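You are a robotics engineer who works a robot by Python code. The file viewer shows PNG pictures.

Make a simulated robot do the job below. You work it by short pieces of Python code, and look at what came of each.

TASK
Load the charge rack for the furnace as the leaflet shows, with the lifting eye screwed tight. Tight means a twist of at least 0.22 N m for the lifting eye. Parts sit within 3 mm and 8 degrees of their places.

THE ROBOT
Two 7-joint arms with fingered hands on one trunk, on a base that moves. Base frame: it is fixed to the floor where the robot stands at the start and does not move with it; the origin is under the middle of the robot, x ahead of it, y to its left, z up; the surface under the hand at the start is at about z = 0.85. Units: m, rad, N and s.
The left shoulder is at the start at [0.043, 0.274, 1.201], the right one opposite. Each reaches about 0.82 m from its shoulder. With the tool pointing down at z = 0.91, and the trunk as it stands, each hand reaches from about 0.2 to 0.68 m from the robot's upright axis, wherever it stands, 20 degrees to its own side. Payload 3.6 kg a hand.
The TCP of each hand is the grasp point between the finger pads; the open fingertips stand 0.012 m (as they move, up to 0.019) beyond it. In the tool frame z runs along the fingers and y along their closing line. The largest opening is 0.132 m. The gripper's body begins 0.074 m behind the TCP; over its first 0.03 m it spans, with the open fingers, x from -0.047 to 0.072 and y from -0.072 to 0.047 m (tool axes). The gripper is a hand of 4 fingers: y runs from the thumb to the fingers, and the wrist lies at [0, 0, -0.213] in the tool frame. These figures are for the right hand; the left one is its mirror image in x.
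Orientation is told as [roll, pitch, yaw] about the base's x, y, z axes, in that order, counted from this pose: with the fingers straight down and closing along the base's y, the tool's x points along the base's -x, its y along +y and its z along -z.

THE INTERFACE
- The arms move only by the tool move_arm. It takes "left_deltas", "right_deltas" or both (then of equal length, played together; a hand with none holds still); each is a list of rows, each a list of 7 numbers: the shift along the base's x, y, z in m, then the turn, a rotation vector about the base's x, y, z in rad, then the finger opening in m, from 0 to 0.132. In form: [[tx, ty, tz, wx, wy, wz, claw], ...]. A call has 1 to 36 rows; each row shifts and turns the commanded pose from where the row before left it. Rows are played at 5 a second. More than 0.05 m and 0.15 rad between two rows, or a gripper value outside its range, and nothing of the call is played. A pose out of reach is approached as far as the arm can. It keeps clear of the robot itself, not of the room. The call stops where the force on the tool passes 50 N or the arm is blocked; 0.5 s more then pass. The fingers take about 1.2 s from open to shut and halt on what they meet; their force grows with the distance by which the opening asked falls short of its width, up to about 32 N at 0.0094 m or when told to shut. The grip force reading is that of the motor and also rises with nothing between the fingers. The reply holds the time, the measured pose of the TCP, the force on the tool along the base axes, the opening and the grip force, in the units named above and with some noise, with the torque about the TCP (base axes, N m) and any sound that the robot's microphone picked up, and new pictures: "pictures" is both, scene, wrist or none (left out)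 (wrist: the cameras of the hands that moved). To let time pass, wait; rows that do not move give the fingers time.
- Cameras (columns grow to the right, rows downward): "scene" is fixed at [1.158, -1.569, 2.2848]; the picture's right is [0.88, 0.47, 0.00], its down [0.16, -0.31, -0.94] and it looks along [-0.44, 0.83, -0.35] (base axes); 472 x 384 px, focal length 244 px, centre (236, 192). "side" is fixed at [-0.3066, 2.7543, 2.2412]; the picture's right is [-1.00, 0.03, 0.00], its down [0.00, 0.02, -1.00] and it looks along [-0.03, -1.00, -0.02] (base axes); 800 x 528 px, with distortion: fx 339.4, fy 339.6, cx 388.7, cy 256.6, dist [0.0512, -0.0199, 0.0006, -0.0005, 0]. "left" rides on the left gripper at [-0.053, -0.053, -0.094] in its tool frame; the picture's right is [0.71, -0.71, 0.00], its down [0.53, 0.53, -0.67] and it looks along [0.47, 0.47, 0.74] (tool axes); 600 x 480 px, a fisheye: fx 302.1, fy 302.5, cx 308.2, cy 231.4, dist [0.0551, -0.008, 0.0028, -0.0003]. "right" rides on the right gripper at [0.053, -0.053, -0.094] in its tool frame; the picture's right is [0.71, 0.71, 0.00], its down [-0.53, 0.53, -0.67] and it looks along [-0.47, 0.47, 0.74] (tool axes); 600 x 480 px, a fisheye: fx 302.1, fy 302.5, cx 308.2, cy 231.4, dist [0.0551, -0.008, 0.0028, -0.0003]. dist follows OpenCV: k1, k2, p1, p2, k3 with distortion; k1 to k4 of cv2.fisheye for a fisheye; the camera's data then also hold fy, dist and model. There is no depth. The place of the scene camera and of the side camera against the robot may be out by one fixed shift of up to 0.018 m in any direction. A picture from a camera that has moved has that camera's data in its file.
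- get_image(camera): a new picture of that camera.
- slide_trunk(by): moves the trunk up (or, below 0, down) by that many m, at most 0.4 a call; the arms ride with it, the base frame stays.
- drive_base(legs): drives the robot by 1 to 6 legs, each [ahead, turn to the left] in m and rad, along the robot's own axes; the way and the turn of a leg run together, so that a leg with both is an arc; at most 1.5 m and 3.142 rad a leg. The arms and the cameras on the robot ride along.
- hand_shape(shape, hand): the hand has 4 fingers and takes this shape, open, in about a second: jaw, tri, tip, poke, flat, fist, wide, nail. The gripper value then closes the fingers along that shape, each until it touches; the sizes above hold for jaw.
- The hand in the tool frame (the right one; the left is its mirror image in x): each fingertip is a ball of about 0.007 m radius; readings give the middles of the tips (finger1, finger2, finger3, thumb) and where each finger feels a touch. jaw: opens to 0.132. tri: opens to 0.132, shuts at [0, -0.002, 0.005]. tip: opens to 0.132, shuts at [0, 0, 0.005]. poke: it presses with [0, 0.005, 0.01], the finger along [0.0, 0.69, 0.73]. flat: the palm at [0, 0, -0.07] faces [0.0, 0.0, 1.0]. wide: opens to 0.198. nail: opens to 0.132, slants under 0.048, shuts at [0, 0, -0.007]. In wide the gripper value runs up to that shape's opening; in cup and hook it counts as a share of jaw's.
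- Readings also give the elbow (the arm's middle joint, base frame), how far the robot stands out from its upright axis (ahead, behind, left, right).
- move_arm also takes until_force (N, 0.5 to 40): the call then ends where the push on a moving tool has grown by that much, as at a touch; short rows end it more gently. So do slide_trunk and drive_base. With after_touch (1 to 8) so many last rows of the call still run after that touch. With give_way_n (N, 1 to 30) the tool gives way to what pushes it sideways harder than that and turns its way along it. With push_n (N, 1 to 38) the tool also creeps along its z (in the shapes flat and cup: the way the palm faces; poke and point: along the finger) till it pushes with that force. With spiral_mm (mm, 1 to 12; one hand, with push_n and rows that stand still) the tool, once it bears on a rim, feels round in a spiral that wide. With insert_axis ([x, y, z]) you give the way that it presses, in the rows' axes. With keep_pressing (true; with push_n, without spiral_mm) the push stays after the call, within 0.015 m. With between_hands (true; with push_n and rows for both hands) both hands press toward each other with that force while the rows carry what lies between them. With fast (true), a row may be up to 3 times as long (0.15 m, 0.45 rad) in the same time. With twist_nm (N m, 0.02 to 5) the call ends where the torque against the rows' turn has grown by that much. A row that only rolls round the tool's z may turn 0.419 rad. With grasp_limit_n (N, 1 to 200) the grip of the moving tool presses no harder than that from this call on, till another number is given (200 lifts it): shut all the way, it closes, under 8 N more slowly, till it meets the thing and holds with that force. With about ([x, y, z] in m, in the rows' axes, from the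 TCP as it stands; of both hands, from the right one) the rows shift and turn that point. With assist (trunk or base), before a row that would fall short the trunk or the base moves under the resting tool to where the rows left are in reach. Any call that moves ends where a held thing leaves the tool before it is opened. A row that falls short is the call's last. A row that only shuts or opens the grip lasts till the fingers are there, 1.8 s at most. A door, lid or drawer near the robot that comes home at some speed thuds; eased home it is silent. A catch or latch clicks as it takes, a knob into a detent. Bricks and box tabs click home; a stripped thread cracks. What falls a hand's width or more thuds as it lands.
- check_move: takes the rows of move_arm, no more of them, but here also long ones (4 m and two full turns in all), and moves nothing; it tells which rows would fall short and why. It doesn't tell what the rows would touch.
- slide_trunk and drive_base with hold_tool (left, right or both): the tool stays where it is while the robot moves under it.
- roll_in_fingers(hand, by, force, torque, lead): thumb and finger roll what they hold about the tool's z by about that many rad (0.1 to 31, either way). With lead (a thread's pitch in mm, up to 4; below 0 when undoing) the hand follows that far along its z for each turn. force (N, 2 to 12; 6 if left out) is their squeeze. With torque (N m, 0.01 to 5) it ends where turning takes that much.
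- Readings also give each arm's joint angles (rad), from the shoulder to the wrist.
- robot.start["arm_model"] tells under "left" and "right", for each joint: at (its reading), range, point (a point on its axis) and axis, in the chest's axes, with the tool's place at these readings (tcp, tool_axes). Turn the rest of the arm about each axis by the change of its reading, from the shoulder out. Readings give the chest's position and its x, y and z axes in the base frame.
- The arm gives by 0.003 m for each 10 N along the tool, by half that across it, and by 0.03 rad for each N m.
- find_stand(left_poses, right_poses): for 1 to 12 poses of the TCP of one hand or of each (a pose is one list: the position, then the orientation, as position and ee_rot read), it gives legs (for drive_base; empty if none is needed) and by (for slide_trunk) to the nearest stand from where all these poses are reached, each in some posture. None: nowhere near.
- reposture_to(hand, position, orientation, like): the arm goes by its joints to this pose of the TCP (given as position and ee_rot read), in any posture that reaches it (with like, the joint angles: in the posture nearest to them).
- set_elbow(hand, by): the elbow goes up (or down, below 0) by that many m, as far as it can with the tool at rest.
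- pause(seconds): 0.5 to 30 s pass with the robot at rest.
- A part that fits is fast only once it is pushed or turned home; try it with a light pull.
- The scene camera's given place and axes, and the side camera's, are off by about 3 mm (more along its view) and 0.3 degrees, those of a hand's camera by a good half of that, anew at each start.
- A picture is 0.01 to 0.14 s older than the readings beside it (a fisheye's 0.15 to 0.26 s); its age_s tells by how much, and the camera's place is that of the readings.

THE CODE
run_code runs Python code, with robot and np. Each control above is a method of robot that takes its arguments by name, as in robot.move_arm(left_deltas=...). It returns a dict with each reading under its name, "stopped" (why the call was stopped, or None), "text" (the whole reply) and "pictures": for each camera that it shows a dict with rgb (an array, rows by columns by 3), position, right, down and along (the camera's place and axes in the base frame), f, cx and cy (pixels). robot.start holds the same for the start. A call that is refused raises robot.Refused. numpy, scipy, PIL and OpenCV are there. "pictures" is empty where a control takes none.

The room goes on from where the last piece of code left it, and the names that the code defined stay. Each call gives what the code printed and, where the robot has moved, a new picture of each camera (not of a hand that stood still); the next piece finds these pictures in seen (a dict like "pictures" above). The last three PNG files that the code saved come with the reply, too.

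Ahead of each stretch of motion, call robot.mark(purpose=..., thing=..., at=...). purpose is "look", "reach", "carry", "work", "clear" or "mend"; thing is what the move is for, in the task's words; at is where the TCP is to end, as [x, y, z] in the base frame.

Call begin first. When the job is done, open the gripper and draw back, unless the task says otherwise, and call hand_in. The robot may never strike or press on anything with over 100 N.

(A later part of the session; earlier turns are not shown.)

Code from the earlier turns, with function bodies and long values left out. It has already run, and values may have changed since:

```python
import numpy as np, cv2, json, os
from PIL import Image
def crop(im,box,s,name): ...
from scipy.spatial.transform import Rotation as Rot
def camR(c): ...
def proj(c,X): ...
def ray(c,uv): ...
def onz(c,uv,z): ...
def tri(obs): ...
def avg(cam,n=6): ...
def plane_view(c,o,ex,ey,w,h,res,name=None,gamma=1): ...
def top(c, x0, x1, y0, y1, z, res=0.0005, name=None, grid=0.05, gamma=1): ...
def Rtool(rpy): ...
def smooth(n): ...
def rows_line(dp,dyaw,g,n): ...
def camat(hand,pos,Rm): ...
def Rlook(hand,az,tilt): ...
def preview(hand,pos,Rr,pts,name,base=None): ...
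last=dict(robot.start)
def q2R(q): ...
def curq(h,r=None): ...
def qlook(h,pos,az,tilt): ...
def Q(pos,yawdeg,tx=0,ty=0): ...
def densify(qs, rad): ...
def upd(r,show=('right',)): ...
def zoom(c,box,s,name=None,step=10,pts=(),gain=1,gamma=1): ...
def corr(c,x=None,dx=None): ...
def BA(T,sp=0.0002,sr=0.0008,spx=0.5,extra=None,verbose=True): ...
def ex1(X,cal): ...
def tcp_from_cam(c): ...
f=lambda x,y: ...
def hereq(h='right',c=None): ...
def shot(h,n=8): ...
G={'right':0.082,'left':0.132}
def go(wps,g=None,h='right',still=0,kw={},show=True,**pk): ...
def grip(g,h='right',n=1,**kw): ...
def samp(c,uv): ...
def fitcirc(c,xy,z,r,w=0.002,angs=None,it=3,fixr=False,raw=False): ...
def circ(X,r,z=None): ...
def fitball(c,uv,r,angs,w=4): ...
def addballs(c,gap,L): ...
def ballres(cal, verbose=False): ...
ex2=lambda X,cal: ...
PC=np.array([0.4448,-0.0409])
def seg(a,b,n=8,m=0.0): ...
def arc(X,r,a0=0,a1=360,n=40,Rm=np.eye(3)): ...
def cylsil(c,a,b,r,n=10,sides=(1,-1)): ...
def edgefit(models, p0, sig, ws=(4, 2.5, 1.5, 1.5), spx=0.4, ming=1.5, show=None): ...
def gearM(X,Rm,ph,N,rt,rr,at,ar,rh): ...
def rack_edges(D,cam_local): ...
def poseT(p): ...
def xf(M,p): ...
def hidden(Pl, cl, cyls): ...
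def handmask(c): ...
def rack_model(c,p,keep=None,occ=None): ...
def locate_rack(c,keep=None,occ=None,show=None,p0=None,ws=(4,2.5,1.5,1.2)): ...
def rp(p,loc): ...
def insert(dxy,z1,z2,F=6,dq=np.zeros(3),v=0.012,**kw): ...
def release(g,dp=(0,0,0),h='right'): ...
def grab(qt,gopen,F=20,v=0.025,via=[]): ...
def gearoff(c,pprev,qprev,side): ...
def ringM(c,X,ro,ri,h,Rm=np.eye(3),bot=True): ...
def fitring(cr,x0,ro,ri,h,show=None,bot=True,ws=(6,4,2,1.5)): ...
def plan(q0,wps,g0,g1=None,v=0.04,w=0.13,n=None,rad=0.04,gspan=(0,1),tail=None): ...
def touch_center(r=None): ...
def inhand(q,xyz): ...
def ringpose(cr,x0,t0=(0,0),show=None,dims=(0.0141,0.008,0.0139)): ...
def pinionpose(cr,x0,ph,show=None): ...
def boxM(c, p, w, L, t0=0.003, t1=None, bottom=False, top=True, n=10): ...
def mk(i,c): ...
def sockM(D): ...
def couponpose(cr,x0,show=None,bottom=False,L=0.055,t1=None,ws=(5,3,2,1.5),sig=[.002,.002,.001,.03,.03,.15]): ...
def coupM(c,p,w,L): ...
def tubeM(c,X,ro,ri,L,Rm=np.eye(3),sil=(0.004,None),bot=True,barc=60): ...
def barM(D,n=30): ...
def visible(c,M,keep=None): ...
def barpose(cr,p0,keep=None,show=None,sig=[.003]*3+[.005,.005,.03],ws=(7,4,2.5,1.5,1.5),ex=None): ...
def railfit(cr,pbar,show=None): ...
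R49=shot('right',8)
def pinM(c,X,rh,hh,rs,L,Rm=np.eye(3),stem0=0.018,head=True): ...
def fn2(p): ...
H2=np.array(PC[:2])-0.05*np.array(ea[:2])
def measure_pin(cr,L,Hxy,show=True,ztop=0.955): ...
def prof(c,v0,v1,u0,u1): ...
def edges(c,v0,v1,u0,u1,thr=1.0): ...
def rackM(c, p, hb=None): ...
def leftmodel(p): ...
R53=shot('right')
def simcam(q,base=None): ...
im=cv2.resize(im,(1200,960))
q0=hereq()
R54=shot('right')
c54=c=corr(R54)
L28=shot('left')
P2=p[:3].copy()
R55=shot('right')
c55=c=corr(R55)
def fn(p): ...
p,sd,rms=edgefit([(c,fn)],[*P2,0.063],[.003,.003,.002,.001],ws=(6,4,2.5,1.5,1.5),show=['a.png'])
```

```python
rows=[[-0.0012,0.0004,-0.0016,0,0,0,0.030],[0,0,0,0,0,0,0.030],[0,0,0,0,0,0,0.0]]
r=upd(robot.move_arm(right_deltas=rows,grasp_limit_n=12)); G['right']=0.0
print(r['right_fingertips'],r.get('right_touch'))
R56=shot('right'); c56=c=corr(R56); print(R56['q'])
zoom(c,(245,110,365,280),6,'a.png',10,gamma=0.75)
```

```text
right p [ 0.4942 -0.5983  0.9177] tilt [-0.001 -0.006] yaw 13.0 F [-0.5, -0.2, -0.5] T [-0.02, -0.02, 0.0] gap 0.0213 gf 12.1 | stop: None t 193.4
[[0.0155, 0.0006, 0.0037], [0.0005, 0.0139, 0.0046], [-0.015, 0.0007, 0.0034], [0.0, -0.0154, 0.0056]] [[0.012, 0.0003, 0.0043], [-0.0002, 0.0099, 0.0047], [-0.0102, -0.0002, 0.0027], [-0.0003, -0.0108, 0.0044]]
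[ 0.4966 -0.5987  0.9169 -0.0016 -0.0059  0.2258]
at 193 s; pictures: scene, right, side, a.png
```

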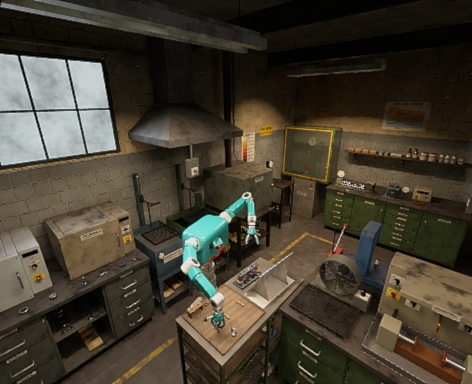

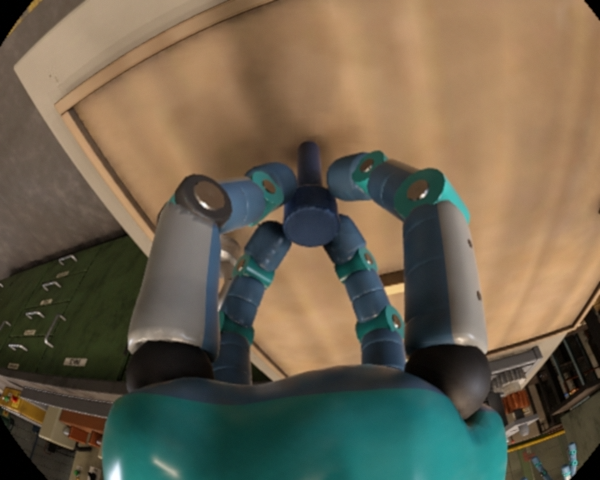

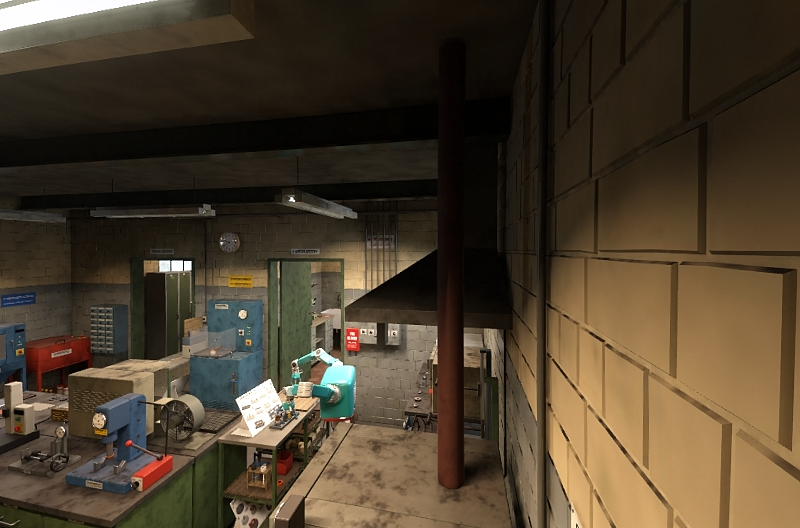

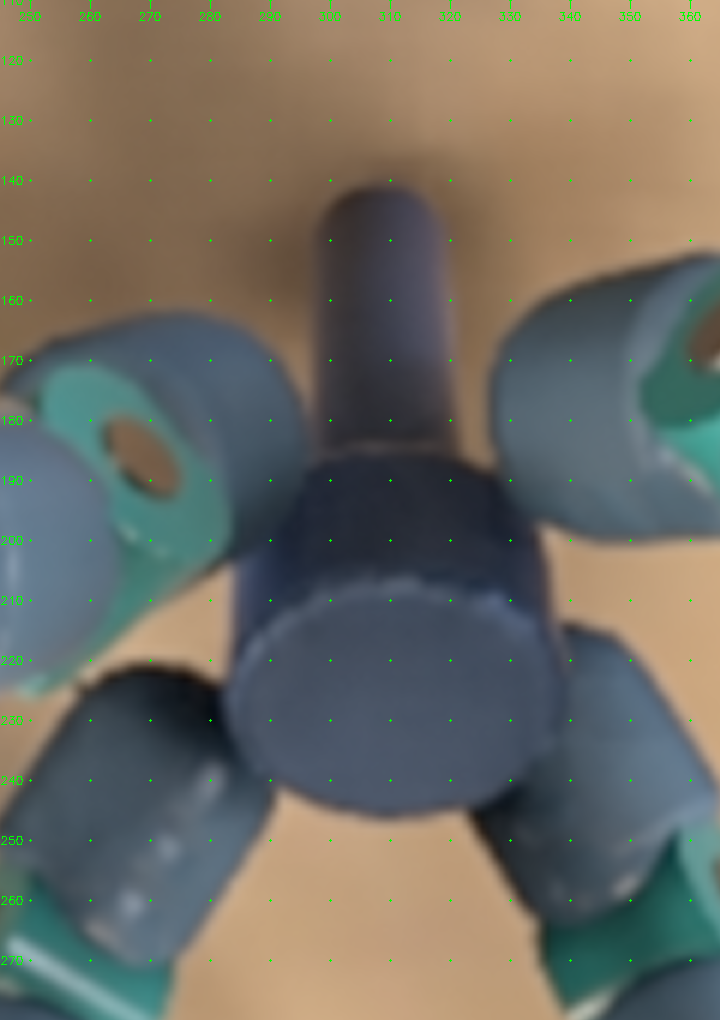

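```python
robot.mark(purpose='carry',thing='second blue pin',at=[float(H2[0]),float(H2[1]),0.968])
q=hereq()
go([Q([q[0],q[1],0.975],13),Q([0.42,-0.29,1.048],22),Q([H2[0],H2[1],1.05],27),Q([H2[0],H2[1],1.0225],27)],v=0.04,rad=0.03)
R57=shot('right'); c57=c=corr(R57); print(R57['q'],last['right_touch'])
L29=shot('left'); cl=corr(L29)
X=R57['q'][:3]+[0,0,-0.061]
zoom(c,(265,105,355,255),7,'a.png',10,gain=1.5,gamma=0.9,pts=[arc([*H2,0.955],0.0068)[:,:3],arc(X,0.0057)[:,:3]])
zoom(L29,(225,235,295,310),13,'b.png',10,gamma=0.75)
for v in(100,115,137,150,155): print('R',v,edges(c,v-1,v+1,262,355,5))
for v in(264.5,270,272,276,280,285,290): print('L',v,edges(cl,v-0.3,v+0.3,244,265,4))
print('hole pred',proj(c,[*H2,0.955]),proj(cl,[*H2,0.955]),'tip pred',proj(c,X),proj(cl,X))
```

```text
right p [ 0.4305 -0.0875  1.0217] tilt [-0.001  0.008] yaw 27.0 F [0.1, -0.1, -1.3] T [0.01, -0.01, 0.03] gap 0.0208 gf 12.1 | stop: None t 197.7
   n 19 cam-tcp [ 0.4301 -0.0871  1.0212] err mm [ 0.6  1.4 -1.3] tilt [-0.0012  0.0059]
[ 0.4301 -0.0871  1.0212 -0.0012  0.0059  0.472 ] [[0.0122, 0.0, 0.0046], [0.0001, 0.0099, 0.0049], [-0.0103, 0.0001, 0.0037], [-0.0004, -0.0111, 0.0042]]
R 100 [(268.3, 17.1), (344.5, 26.1)]
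R 115 [(268.8, 35.7), (343.6, 11.2), (353.5, 19.5)]
R 137 [(270.8, 31.0), (298.2, 10.7), (314.8, 10.4), (342.5, 11.5), (353.3, 6.6)]
R 150 [(294.2, 5.9), (296.4, 6.2), (299.1, 9.7), (313.4, 5.4), (318.9, 9.1), (341.6, 5.8)]
R 155 [(295.2, 14.9), (298.0, 15.1), (315.7, 7.2), (317.4, 7.3), (341.5, 20.0), (344.4, 11.7), (345.9, 14.0)]
L 264.5 [(249.8, 7.6), (258.5, 15.3)]
L 270 [(250.6, 16.9), (257.7, 40.9)]
L 272 [(244.8, 6.3), (250.5, 24.5), (258.1, 69.3)]
L 276 [(250.2, 55.4), (257.8, 61.9)]
L 280 [(249.6, 71.0), (257.2, 59.2)]
L 285 [(246.3, 5.0), (249.4, 79.9), (251.7, 6.7), (256.9, 38.1), (259.4, 12.3), (263.5, 41.6)]
L 290 [(249.3, 62.4), (257.1, 47.4), (261.0, 15.2), (264.1, 14.8)]
hole pred [306.8161 143.3401] [255.1327 263.955 ] tip pred [306.5966 149.7891] [255.6081 267.0979]
at 198 s; pictures: scene, right, side, a.png, b.png
```

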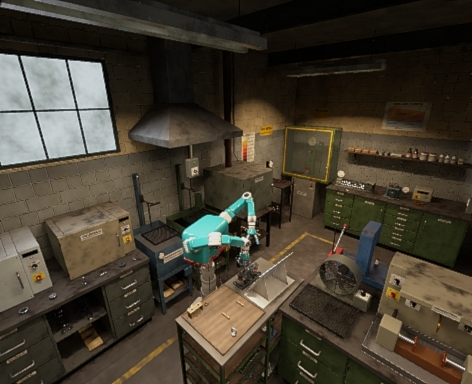

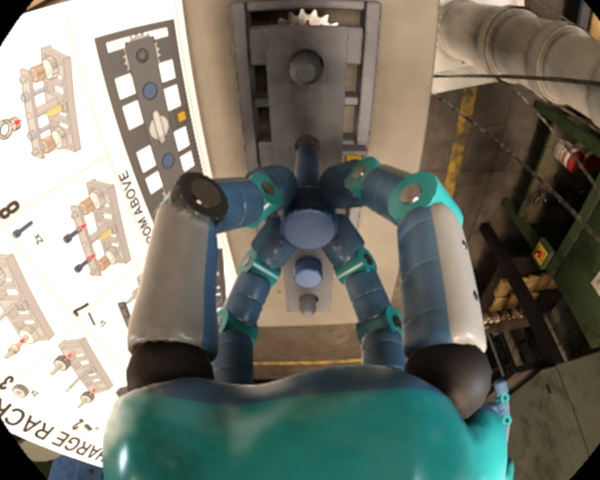

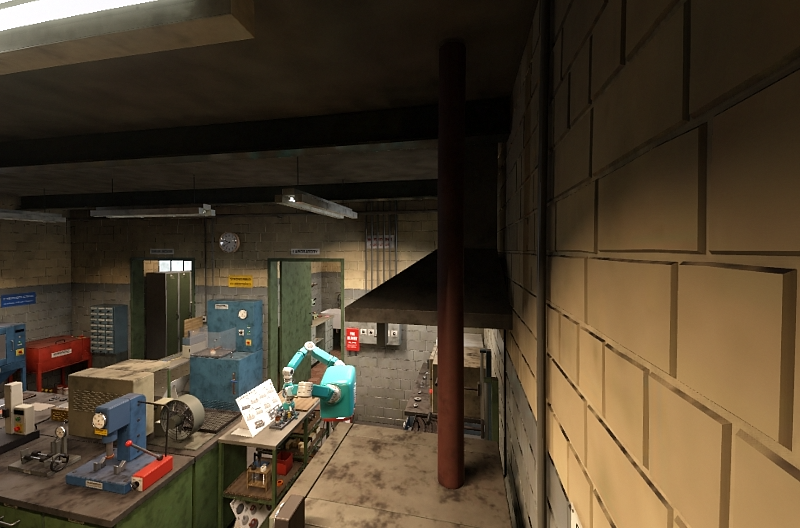

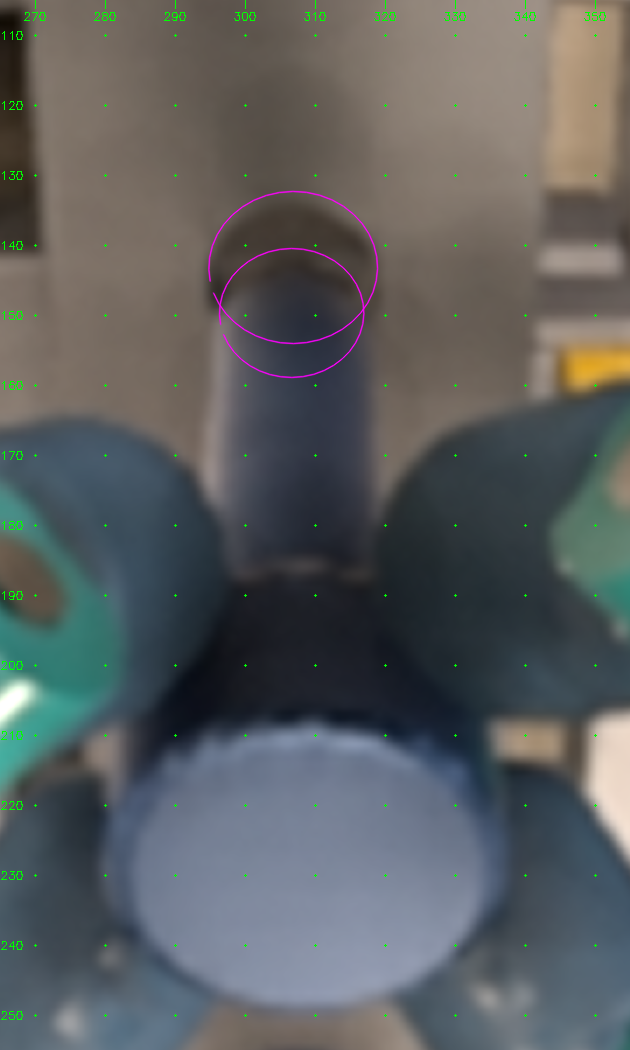

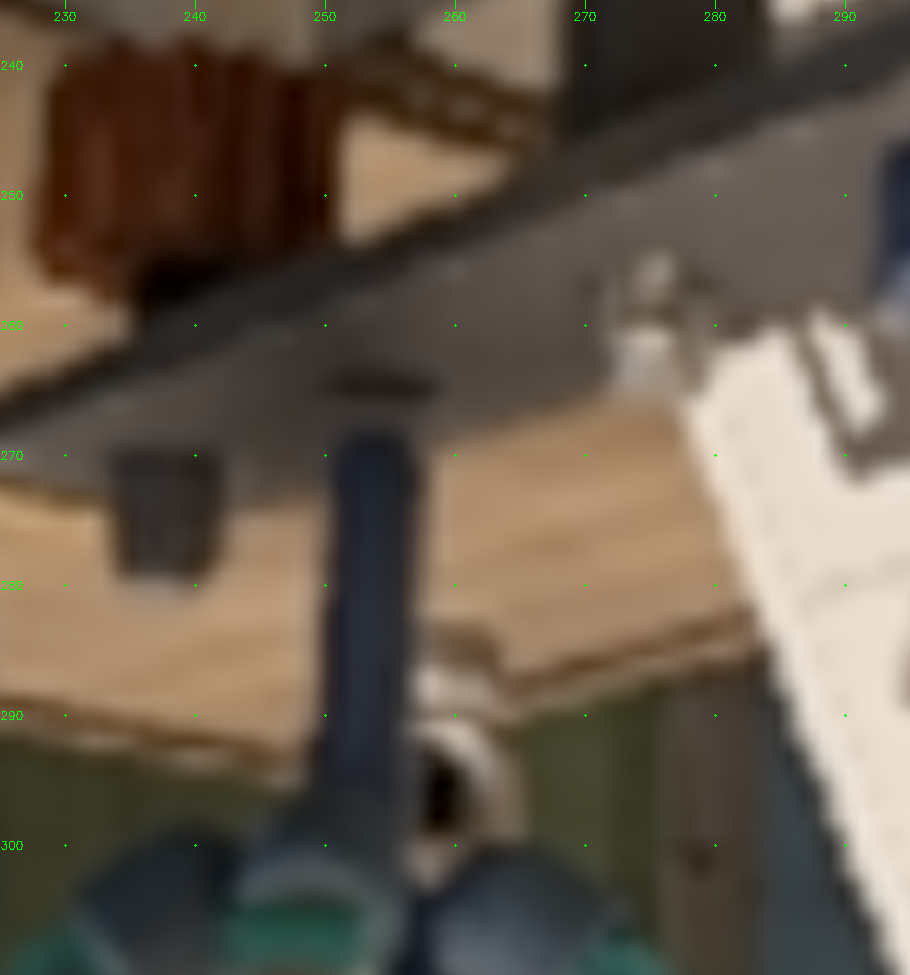

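```python
r=insert(np.array([-0.0001,-0.0006]),1.018,0.9675,F=4,v=0.008)
L30=shot('left'); print(last['right_touch'])
zoom(L30,(205,200,335,320),8,'a.png',10,gamma=0.7)
```

```text
right p [ 0.4295 -0.0898  0.9706] tilt [-0.     0.005] yaw 27.1 F [-0.2, 0.2, 2.0] T [0.03, -0.01, 0.0] gap 0.0209 gf 12.1 | stop: None t 200.5
   n 9 cam-tcp [ 0.4311 -0.0894  0.9684] err mm [ 1.1 -1.7  0.9] tilt [-0.0028  0.0049]
[[0.012, 0.0005, 0.0039], [0.0001, 0.0109, 0.0062], [-0.0099, -0.0002, 0.002], [0.0002, -0.0108, 0.0046]]
at 201 s; pictures: scene, right, side, a.png
```

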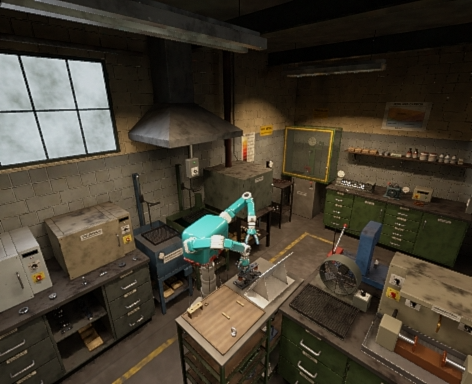

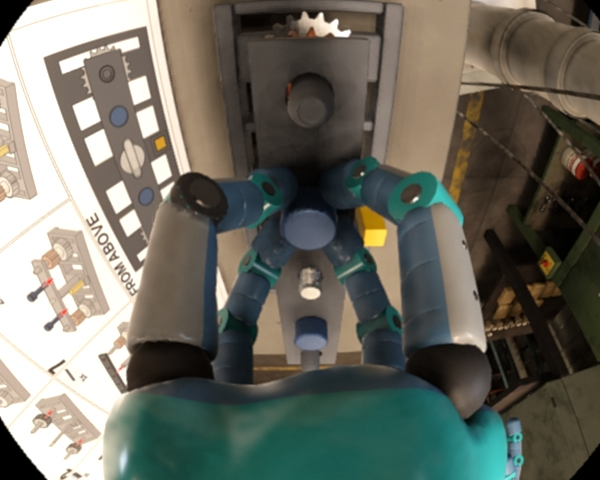

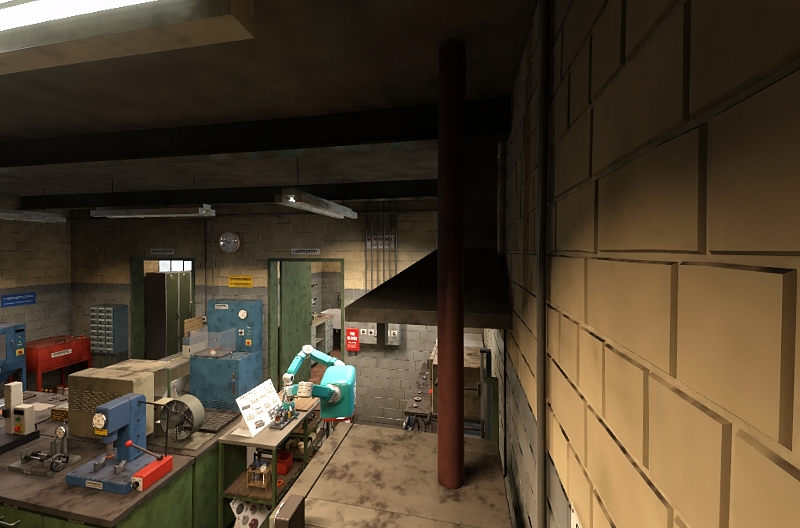

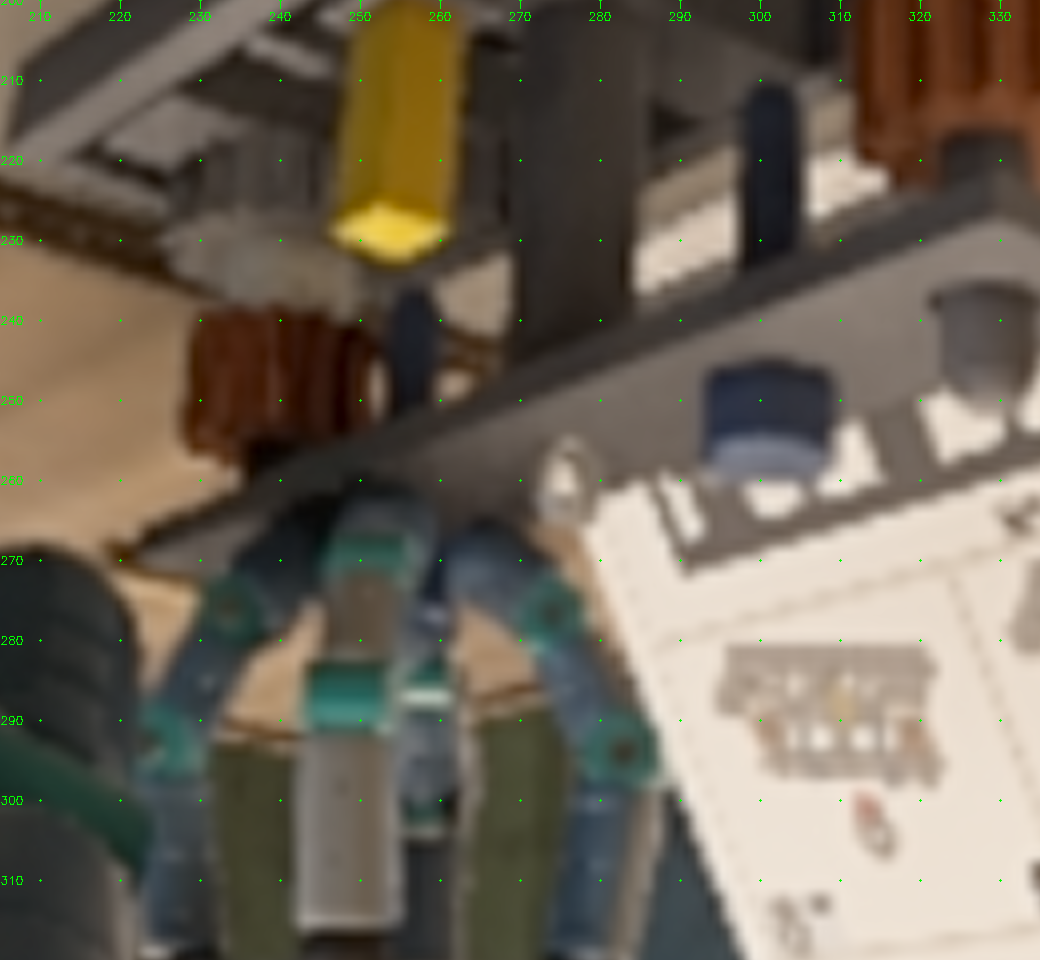

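```python
def torusM(c,X,az,Rr,rt,n=36,Rm=np.eye(3),a0=0,a1=360):
    u=Rm@np.array([np.cos(az),np.sin(az),0]); w=Rm[:,2]; th=np.radians(np.linspace(a0,a1,n,endpoint=False))[:,None]
    C=X+Rr*(np.cos(th)*u+np.sin(th)*w); T=-np.sin(th)*u+np.cos(th)*w
    V=C-np.asarray(c['position']); V/=np.linalg.norm(V,axis=1,keepdims=True); N=np.cross(T,V); N/=np.linalg.norm(N,axis=1,keepdims=True)
    return np.vstack([np.hstack([C+rt*N,T]),np.hstack([C-rt*N,T])])
def eyeM(c,p,z0=0.8556):
    x,y,az,rc,hc,zc,Rr,rt=p[:8]
    X=np.array([x,y,z0]); v=np.asarray(c['position'])-X; a=np.degrees(np.arctan2(v[1],v[0]))
    return np.vstack([torusM(c,X+[0,0,zc],az,Rr,rt),arc(X,rc,a-75,a+75,12),cylsil(c,X+[0,0,0.002],X+[0,0,hc-0.002],rc,4),arc(X+[0,0,hc],rc,a-90,a+90,14)])
def showeye(p,names,name='a.png',z0=0.8556,S=400):
    ims=[]
    for nme in names:
        cc=corr(globals()[nme]); E=np.array([p[0],p[1],0.888]); uv=proj(cc,E); D=np.linalg.norm(E-cc['position']); h=max(16,int(0.05/D*302))
        lo=np.round(uv-h).astype(int); sc=S/(2*h)
        im=zoom(cc,(*lo,*(lo+2*h)),sc,None,20,gamma=0.8); im=cv2.resize(im,(S,S))
        for a in proj(cc,eyeM(cc,p,z0)[:,:3]): cv2.circle(im,tuple(np.round((a-lo)*sc).astype(int).tolist()),1,(255,0,255),-1)
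        cv2.putText(im,nme,(5,S-10),0,0.7,(0,255,0),2); ims.append(im)
    while len(ims)%3: ims.append(ims[-1]*0)
    Image.fromarray(np.vstack([np.hstack(ims[i:i+3]) for i in range(0,len(ims),3)])).save(name)
pe=np.array([0.585,-0.565,np.radians(-10),0.015,0.016,0.040,0.019,0.005])
EN=['R0','R6','R11','R12','R21','R22','R54','R55','L28']
showeye(pe,EN)
```

```text
at 201 s; pictures: a.png
```

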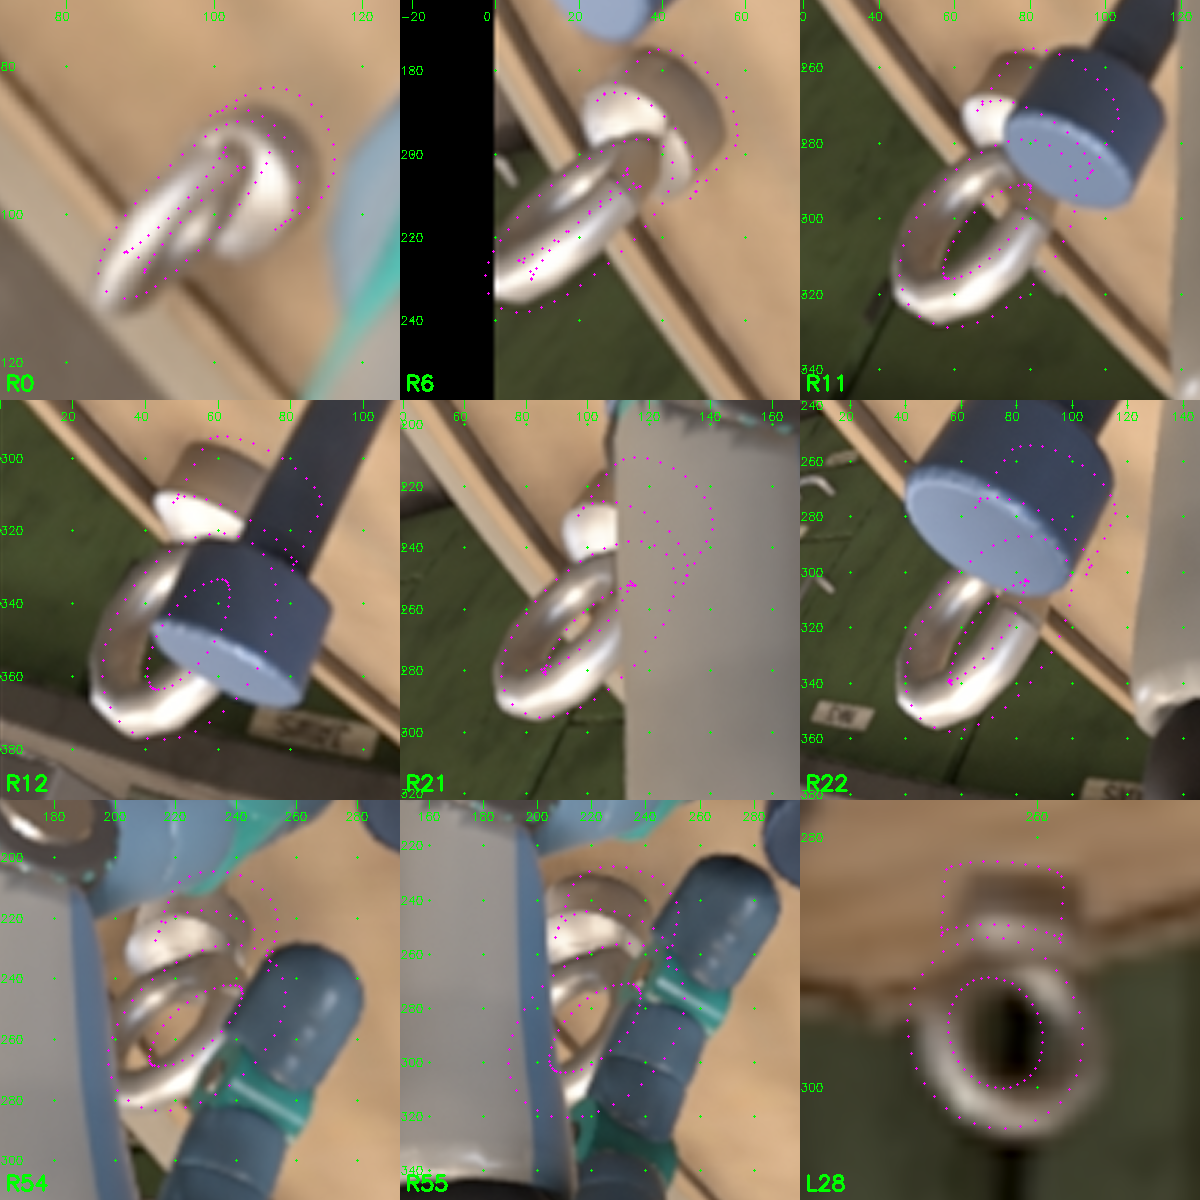

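```python
def inpoly(uv,poly): 
    P=np.array(poly,np.float32); return np.array([cv2.pointPolygonTest(P,(float(a),float(b)),False)>=0 for a,b in uv])
def eye_vis(c,p,z0=0.8556):
    M=eyeM(c,p,z0); x,y,az,rc,hc,zc,Rr,rt=p[:8]; o=np.asarray(c['position']); ok=np.ones(len(M),bool)
    u=np.array([np.cos(az),np.sin(az),0]); nrm=np.cross(u,[0,0,1.]); C=np.array([x,y,z0+zc])
    for i,m in enumerate(M):
        d=(m[:3]-o); L=np.linalg.norm(d); d/=L; s=np.linspace(L-0.07,L+0.07,141); P=o+s[:,None]*d-C
        dist=np.hypot(np.hypot(P@u,P[:,2])-Rr,P@nrm)
        if i<72: 
            if (dist<rt*0.85).any() or m[2]<z0+hc+0.008: ok[i]=False
        elif (dist[:70]<rt*1.3).any(): ok[i]=False
    return ok
keeps={'R0':lambda uv:uv[:,0]>0,
'R6':lambda uv:uv[:,0]>3,
'R11':lambda uv:~inpoly(uv,[(70,272),(80,255),(120,250),(120,300),(90,300),(70,285)]),
'R12':lambda uv:~inpoly(uv,[(38,345),(52,320),(66,318),(78,290),(110,290),(100,380),(60,366),(40,355)]),
'R21':lambda uv:uv[:,0]<107,
'R22':lambda uv:~inpoly(uv,[(35,260),(60,230),(130,230),(120,290),(95,314),(60,304),(38,285)]),
'R54':lambda uv:inpoly(uv,[(200,222),(238,214),(250,215),(246,240),(234,258),(222,283),(203,290),(200,250)]),
'R55':lambda uv:inpoly(uv,[(205,225),(245,225),(245,255),(230,275),(213,315),(207,315)])}
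pe=np.array([0.5865,-0.567,np.radians(-9),0.014,0.015,0.040,0.018,0.0055])
for it in range(3):
    models=[]
    for nme,k in keeps.items():
        cc=corr(globals()[nme]); ok=eye_vis(cc,pe)&k(proj(cc,eyeM(cc,pe)[:,:3]))
        j=list(keeps).index(nme)
        models.append((cc,(lambda p,cc=cc,ok=ok,j=j:eyeM(cc,p)[ok]+np.r_[p[8+3*j:11+3*j],0,0,0])))
    p0=np.r_[pe,np.zeros(3*len(keeps))]
    pf,sd,rms=edgefit(models,p0,[.004,.004,.1,.002,.003,.003,.002,.001]+[.001]*(3*len(keeps)),ws=(4,2.5,1.5,1.5) if it==0 else (2.5,1.5,1.5))
    pe=pf[:8]; print(np.round(pe,4),np.degrees(pe[2]),np.round(sd[:8]*1e3,2),rms)
print(np.round(pf[8:].reshape(-1,3)*1e3,1))
showeye(pe,EN)
```

```text
[ 0.589  -0.5667 -0.1375  0.0154  0.0141  0.0381  0.018   0.0054] -7.8801007692461225 [0.95 0.48 3.67 0.11 0.14 0.23 0.1  0.04] 0.28845801163962775
[ 0.5892 -0.5667 -0.1368  0.0154  0.0141  0.0381  0.018   0.0054] -7.838849922179147 [0.92 0.48 3.58 0.11 0.14 0.22 0.1  0.04] 0.25981910963437266
[ 0.589  -0.5667 -0.1388  0.0154  0.0141  0.0381  0.018   0.0054] -7.951159115798996 [0.92 0.48 3.63 0.11 0.14 0.23 0.11 0.04] 0.25698044036394724
[[ 6.5 -0.5 -6. ]
 [ 0.4  0.  -0.6]
 [-0.7  0.4  1.4]
 [-0.3 -0.2  2.5]
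 [-0.5  0.8  2.6]
 [ 0.1  0.   2.1]
 [-0.3  0.3 -0.7]
 [ 1.8 -0.7  2.1]]
at 201 s; pictures: a.png
```

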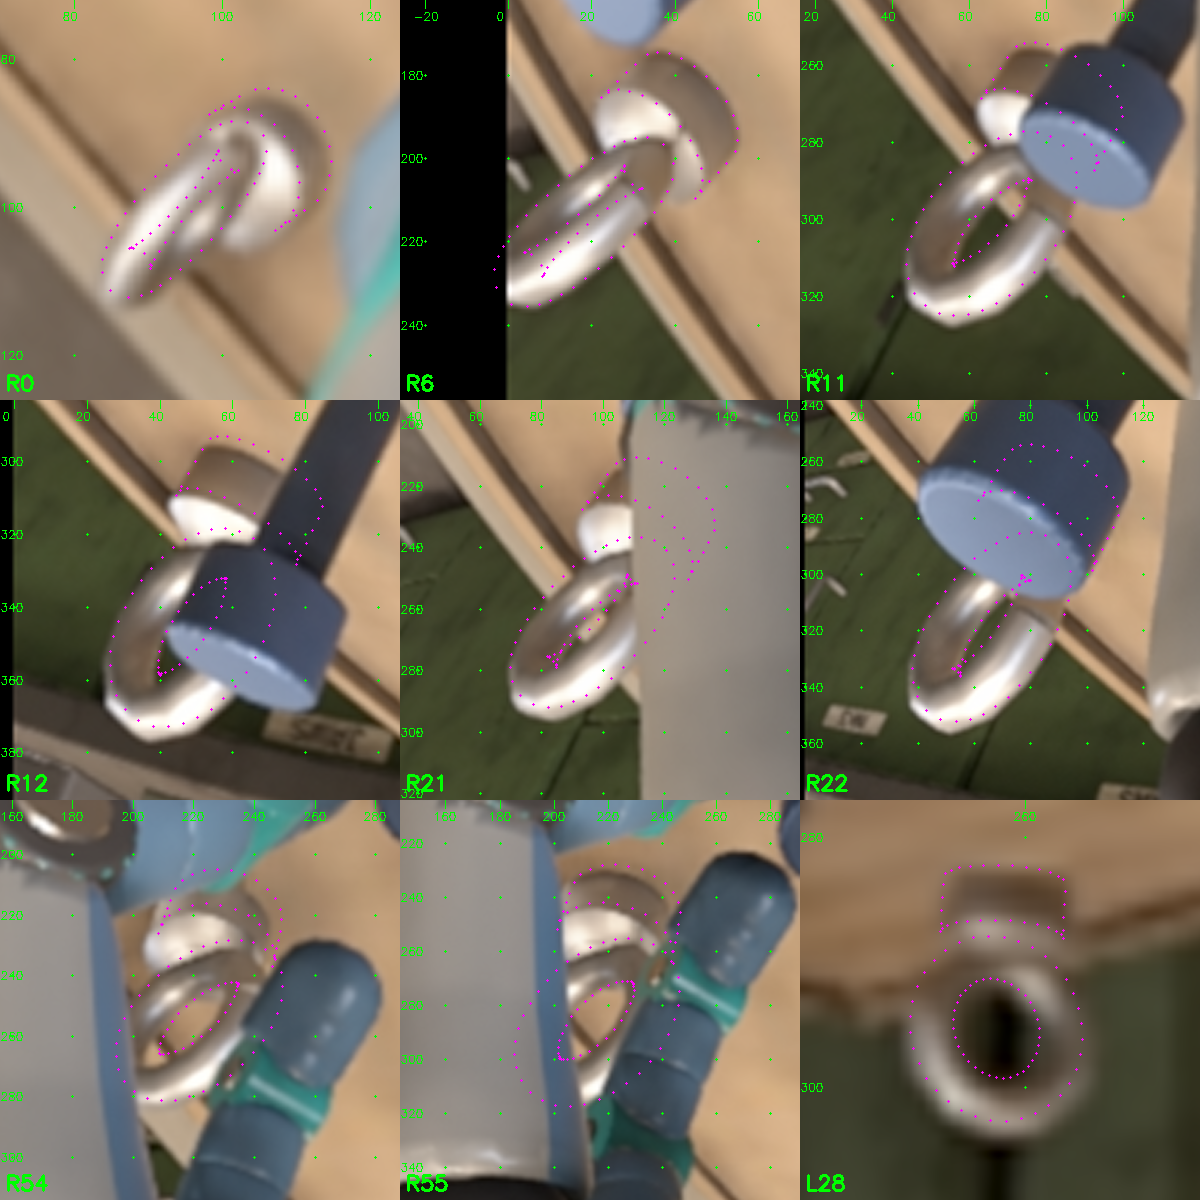

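```python
R58=shot('right'); q0=R58['q']
print(last['right_joint angles'],last["right joints allow a turn about the tool's z of"])
for yw in(37,127,217):
    rows=plan(q0,[Q([q0[0],q0[1],1.015],27),Q([0.43,-0.29,1.01],27+(yw-27)*0.35),Q([0.5885,-0.5665,0.98],yw),Q([0.5885,-0.5665,0.871],yw)],0.04,w=0.148)
    print(yw,len(rows),robot.check_move(right_deltas=rows[:36])['text'][:900])
zoom(R58,(290,255,332,305),20,'a.png',10,gamma=0.8)
zoom(R53,(282,58,338,118),16,'b.png',10,gamma=0.8)
print(robot.start['arm_model']['right'])
```

```text
[2.018, 0.639, -1.976, 1.751, -1.096, 0.986, 2.33] [1.222, -5.411]
37 21 right hand would fall short: row 16, 19 (row 16: the arm is stretched; short by 0.023 m and 0.0 rad; the last pose is in reach with the trunk moved by -0.1 m; with assist the robot looks for a place from which the rows are in reach)
right fingertips at the last pose, as now bent (base frame): [[0.574, -0.575, 0.868], [0.578, -0.554, 0.867], [0.598, -0.557, 0.869], [0.596, -0.578, 0.867]]
127 21 right hand would fall short: row 16, 17 (row 16: the arm is stretched; short by 0.023 m and 0.052 rad; the last pose is in reach with the trunk moved by -0.15 m; with assist the robot looks for a place from which the rows are in reach)
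right fingertips at the last pose, as now bent (base frame): [[0.596, -0.578, 0.868], [0.576, -0.574, 0.867], [0.578, -0.554, 0.869], [0.599, -0.557, 0.867]]
217 30 right hand would fall short: row 25, 28 (row 25: the arm is stretched; short by 0.021 m and 0.07 rad; the last pose is in reach with the trunk moved by -0.15 m; with assist the robot looks for a place from which the rows are in reach)
right fingertips at the last pose, as now bent (base frame): [[0.6, -0.556, 0.867], [0.596, -0.577, 0.866], [0.576, -0.574, 0.868], [0.578, -0.554, 0.866]]
{'at': [1.65806, 1.53781, -0.88453, 1.94273, -1.00025, 2.01132, 2.53195], 'range': [[-1.15192, 2.96706], [-0.40143, 2.56563], [-2.56563, 2.56563], [0.03491, 2.51327], [-2.86234, 2.86234], [-2.00713, 2.00713], [-3.00197, 3.00197]], 'point': [[0.019, -0.2145, 0.0015], [0.039, -0.2761, 0.0224], [0.0695, -0.3598, 0.0511], [0.1601, -0.5421, 0.1353], [0.223, -0.4933, 0.1903], [0.3225, -0.3481, 0.276], [0.3237, -0.3481, 0.221]], 'axis': [[-0.0002, -0.9553, 0.2956], [0.0879, -0.2944, -0.9516], [0.3254, -0.8944, 0.3068], [-0.6646, 0.0145, 0.7471], [0.5084, 0.7415, 0.4378], [-0.8198, 0.5724, -0.0175], [0.0217, 0.0005, -0.9998]], 'slides': [False, False, False, False, False, False, False], 'tcp': [0.3271, -0.348, 0.0632], 'tool_axes': [[-0.9998, -0.0003, -0.0217], [-0.0003, 1.0, 0.0005], [0.0217, 0.0005, -0.9998]]}
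at 201 s; pictures: scene, side, a.png, b.png
```

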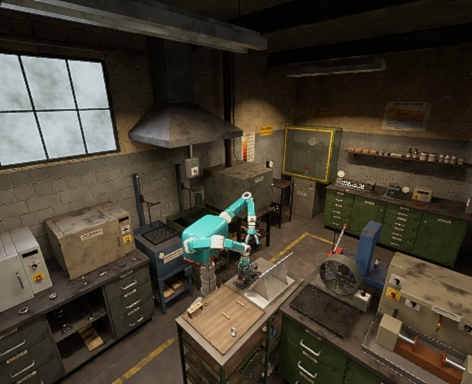

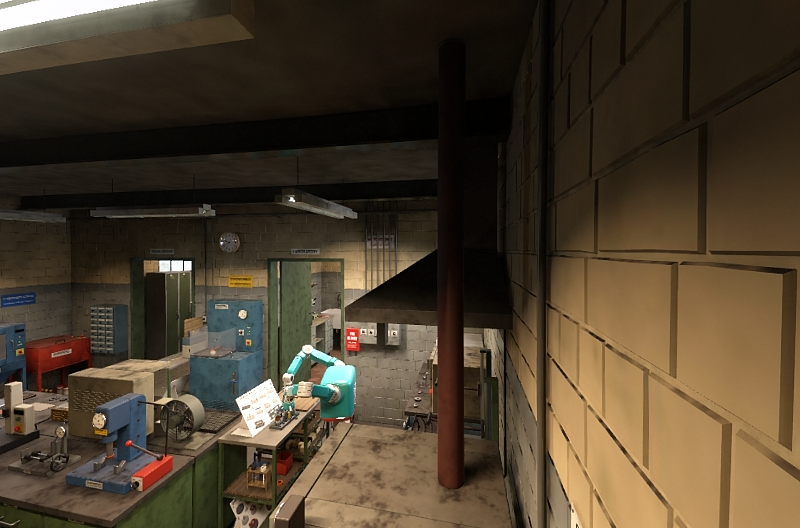

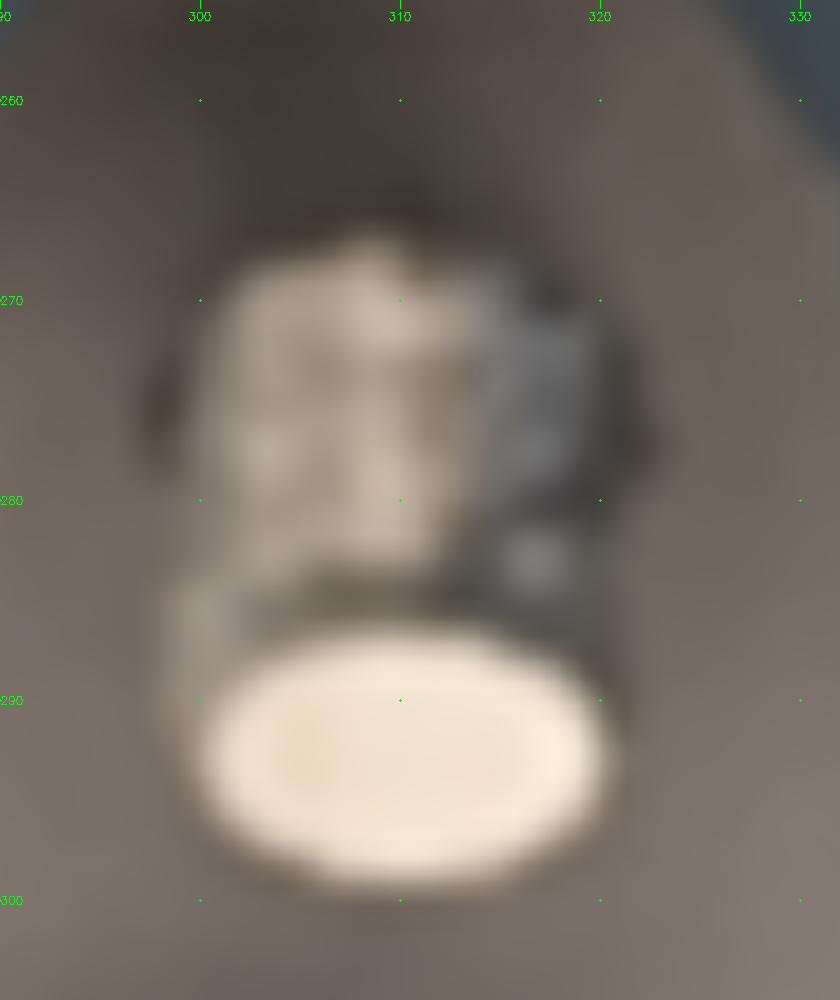

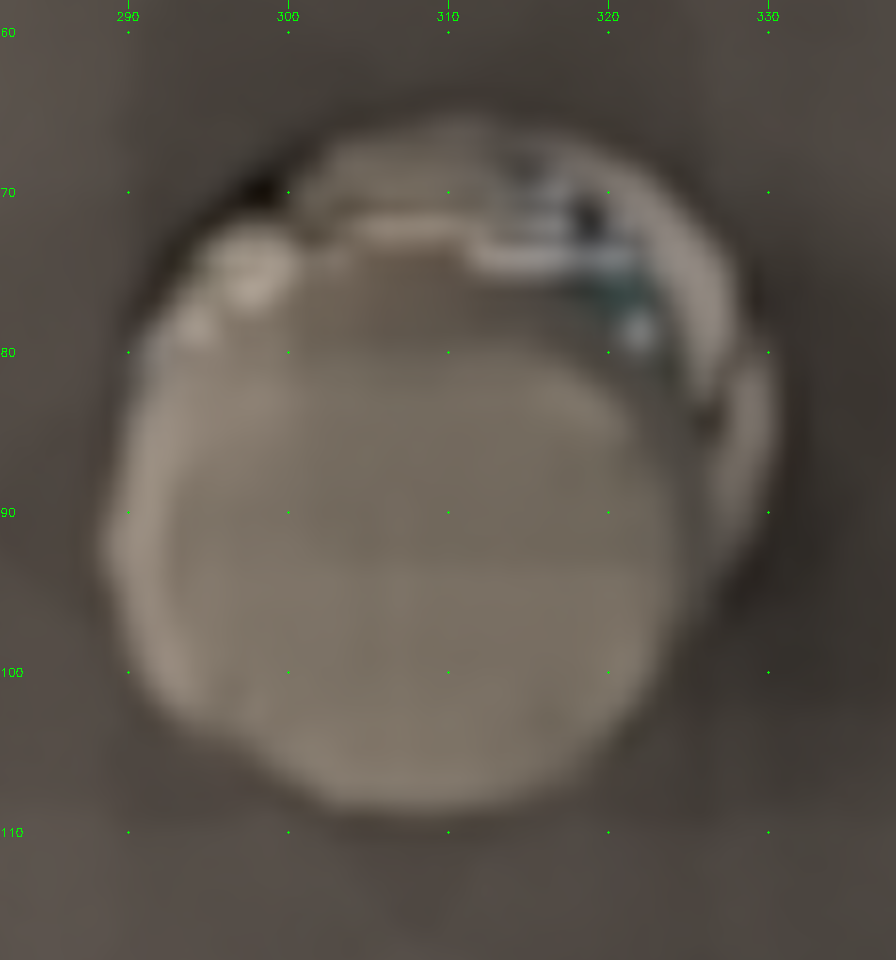

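```python
def P6(pos,yw): return [*map(float,pos),0.0,0.0,float((np.radians(yw)+np.pi)%(2*np.pi)-np.pi)]
for yw in(37,127,217):
    r=robot.find_stand(right_poses=[P6([0.5885,-0.5665,0.871],yw),P6([0.5885,-0.5665,0.95],yw),P6([PC[0],PC[1],1.01],307),P6([PC[0],PC[1],0.97],27)])
    print(yw,r['text'])
s=avg('scene',8); s2=avg('side',8)
zoom(s,(165,195,305,345),7,'a.png',10,gamma=0.7)
zoom(s2,(230,335,380,485),7,'b.png',10,gamma=0.7)
print(last['stands out'],last['chest position'],last['chest axes'],last['trunk travel left (down, up)'])
print(robot.start['text'][:3000])
```

```text
37 legs: [[0.0, 1.25], [-0.2372, 0.0], [0.0, -0.202]]
by: 0.0
127 legs: [[0.0, 1.25], [-0.2372, 0.0], [0.0, -0.202]]
by: 0.0
217 legs: [[0.0, 1.25], [-0.2372, 0.0], [0.0, -0.202]]
by: 0.0
[0.481, 0.26, 0.606, 0.38] [0.0055, -0.0004, 1.1732] [[0.9998, 0.0, -0.0216], [0.0, 1.0, 0.0], [0.0216, 0.0, 0.9998]] [-0.45, 0.226]
clock: 0.0
left_position: [0.4194, -0.0011, 1.1867]
left_ee_rot: [-0.001, 0.0, 0.0]
left_wrist_force: [-0.7, -0.2, -0.2]
left_torque: [-0.02, -0.02, -0.03]
left_finger_gap: 0.1318
left_grasp_force: 0.1
left_shape: jaw
left_fingertips: [[-0.0727, -0.0005, 0.0048], [-0.0008, 0.0739, 0.0046], [0.0732, -0.0009, 0.0064], [-0.0002, -0.0734, 0.0047]]
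left_joint angles: [2.033, 0.51, -1.286, 1.342, -1.112, 1.721, -0.258]
left_elbow: [0.3199, 0.2681, 1.3477]
right_position: [0.3342, -0.3477, 1.2269]
right_ee_rot: [0.001, 0.001, 0.002]
right_wrist_force: [-0.3, 0.0, 0.0]
right_torque: [-0.01, -0.01, -0.03]
right_finger_gap: 0.1321
right_grasp_force: 0.1
right_shape: jaw
right_fingertips: [[0.0719, 0.0001, 0.005], [-0.0006, 0.0719, 0.005], [-0.0716, 0.0003, 0.0049], [0.0001, -0.0726, 0.0049]]
right_joint angles: [1.658, 1.538, -0.885, 1.943, -1.0, 2.011, 2.532]
right_elbow: [0.1683, -0.5417, 1.307]
trunk travel left (down, up): [-0.45, 0.226]
robot x, y, heading: [0.0006, 0.0011, 0.0]
stands out: [0.5, 0.25, 0.348, 0.609]
chest position: [0.0057, -0.0002, 1.1719]
chest axes: [[0.9998, 0.0, -0.0217], [0.0, 1.0, 0.0], [0.0217, 0.0, 0.9998]]
at 201 s; pictures: scene, side, a.png, b.png
```

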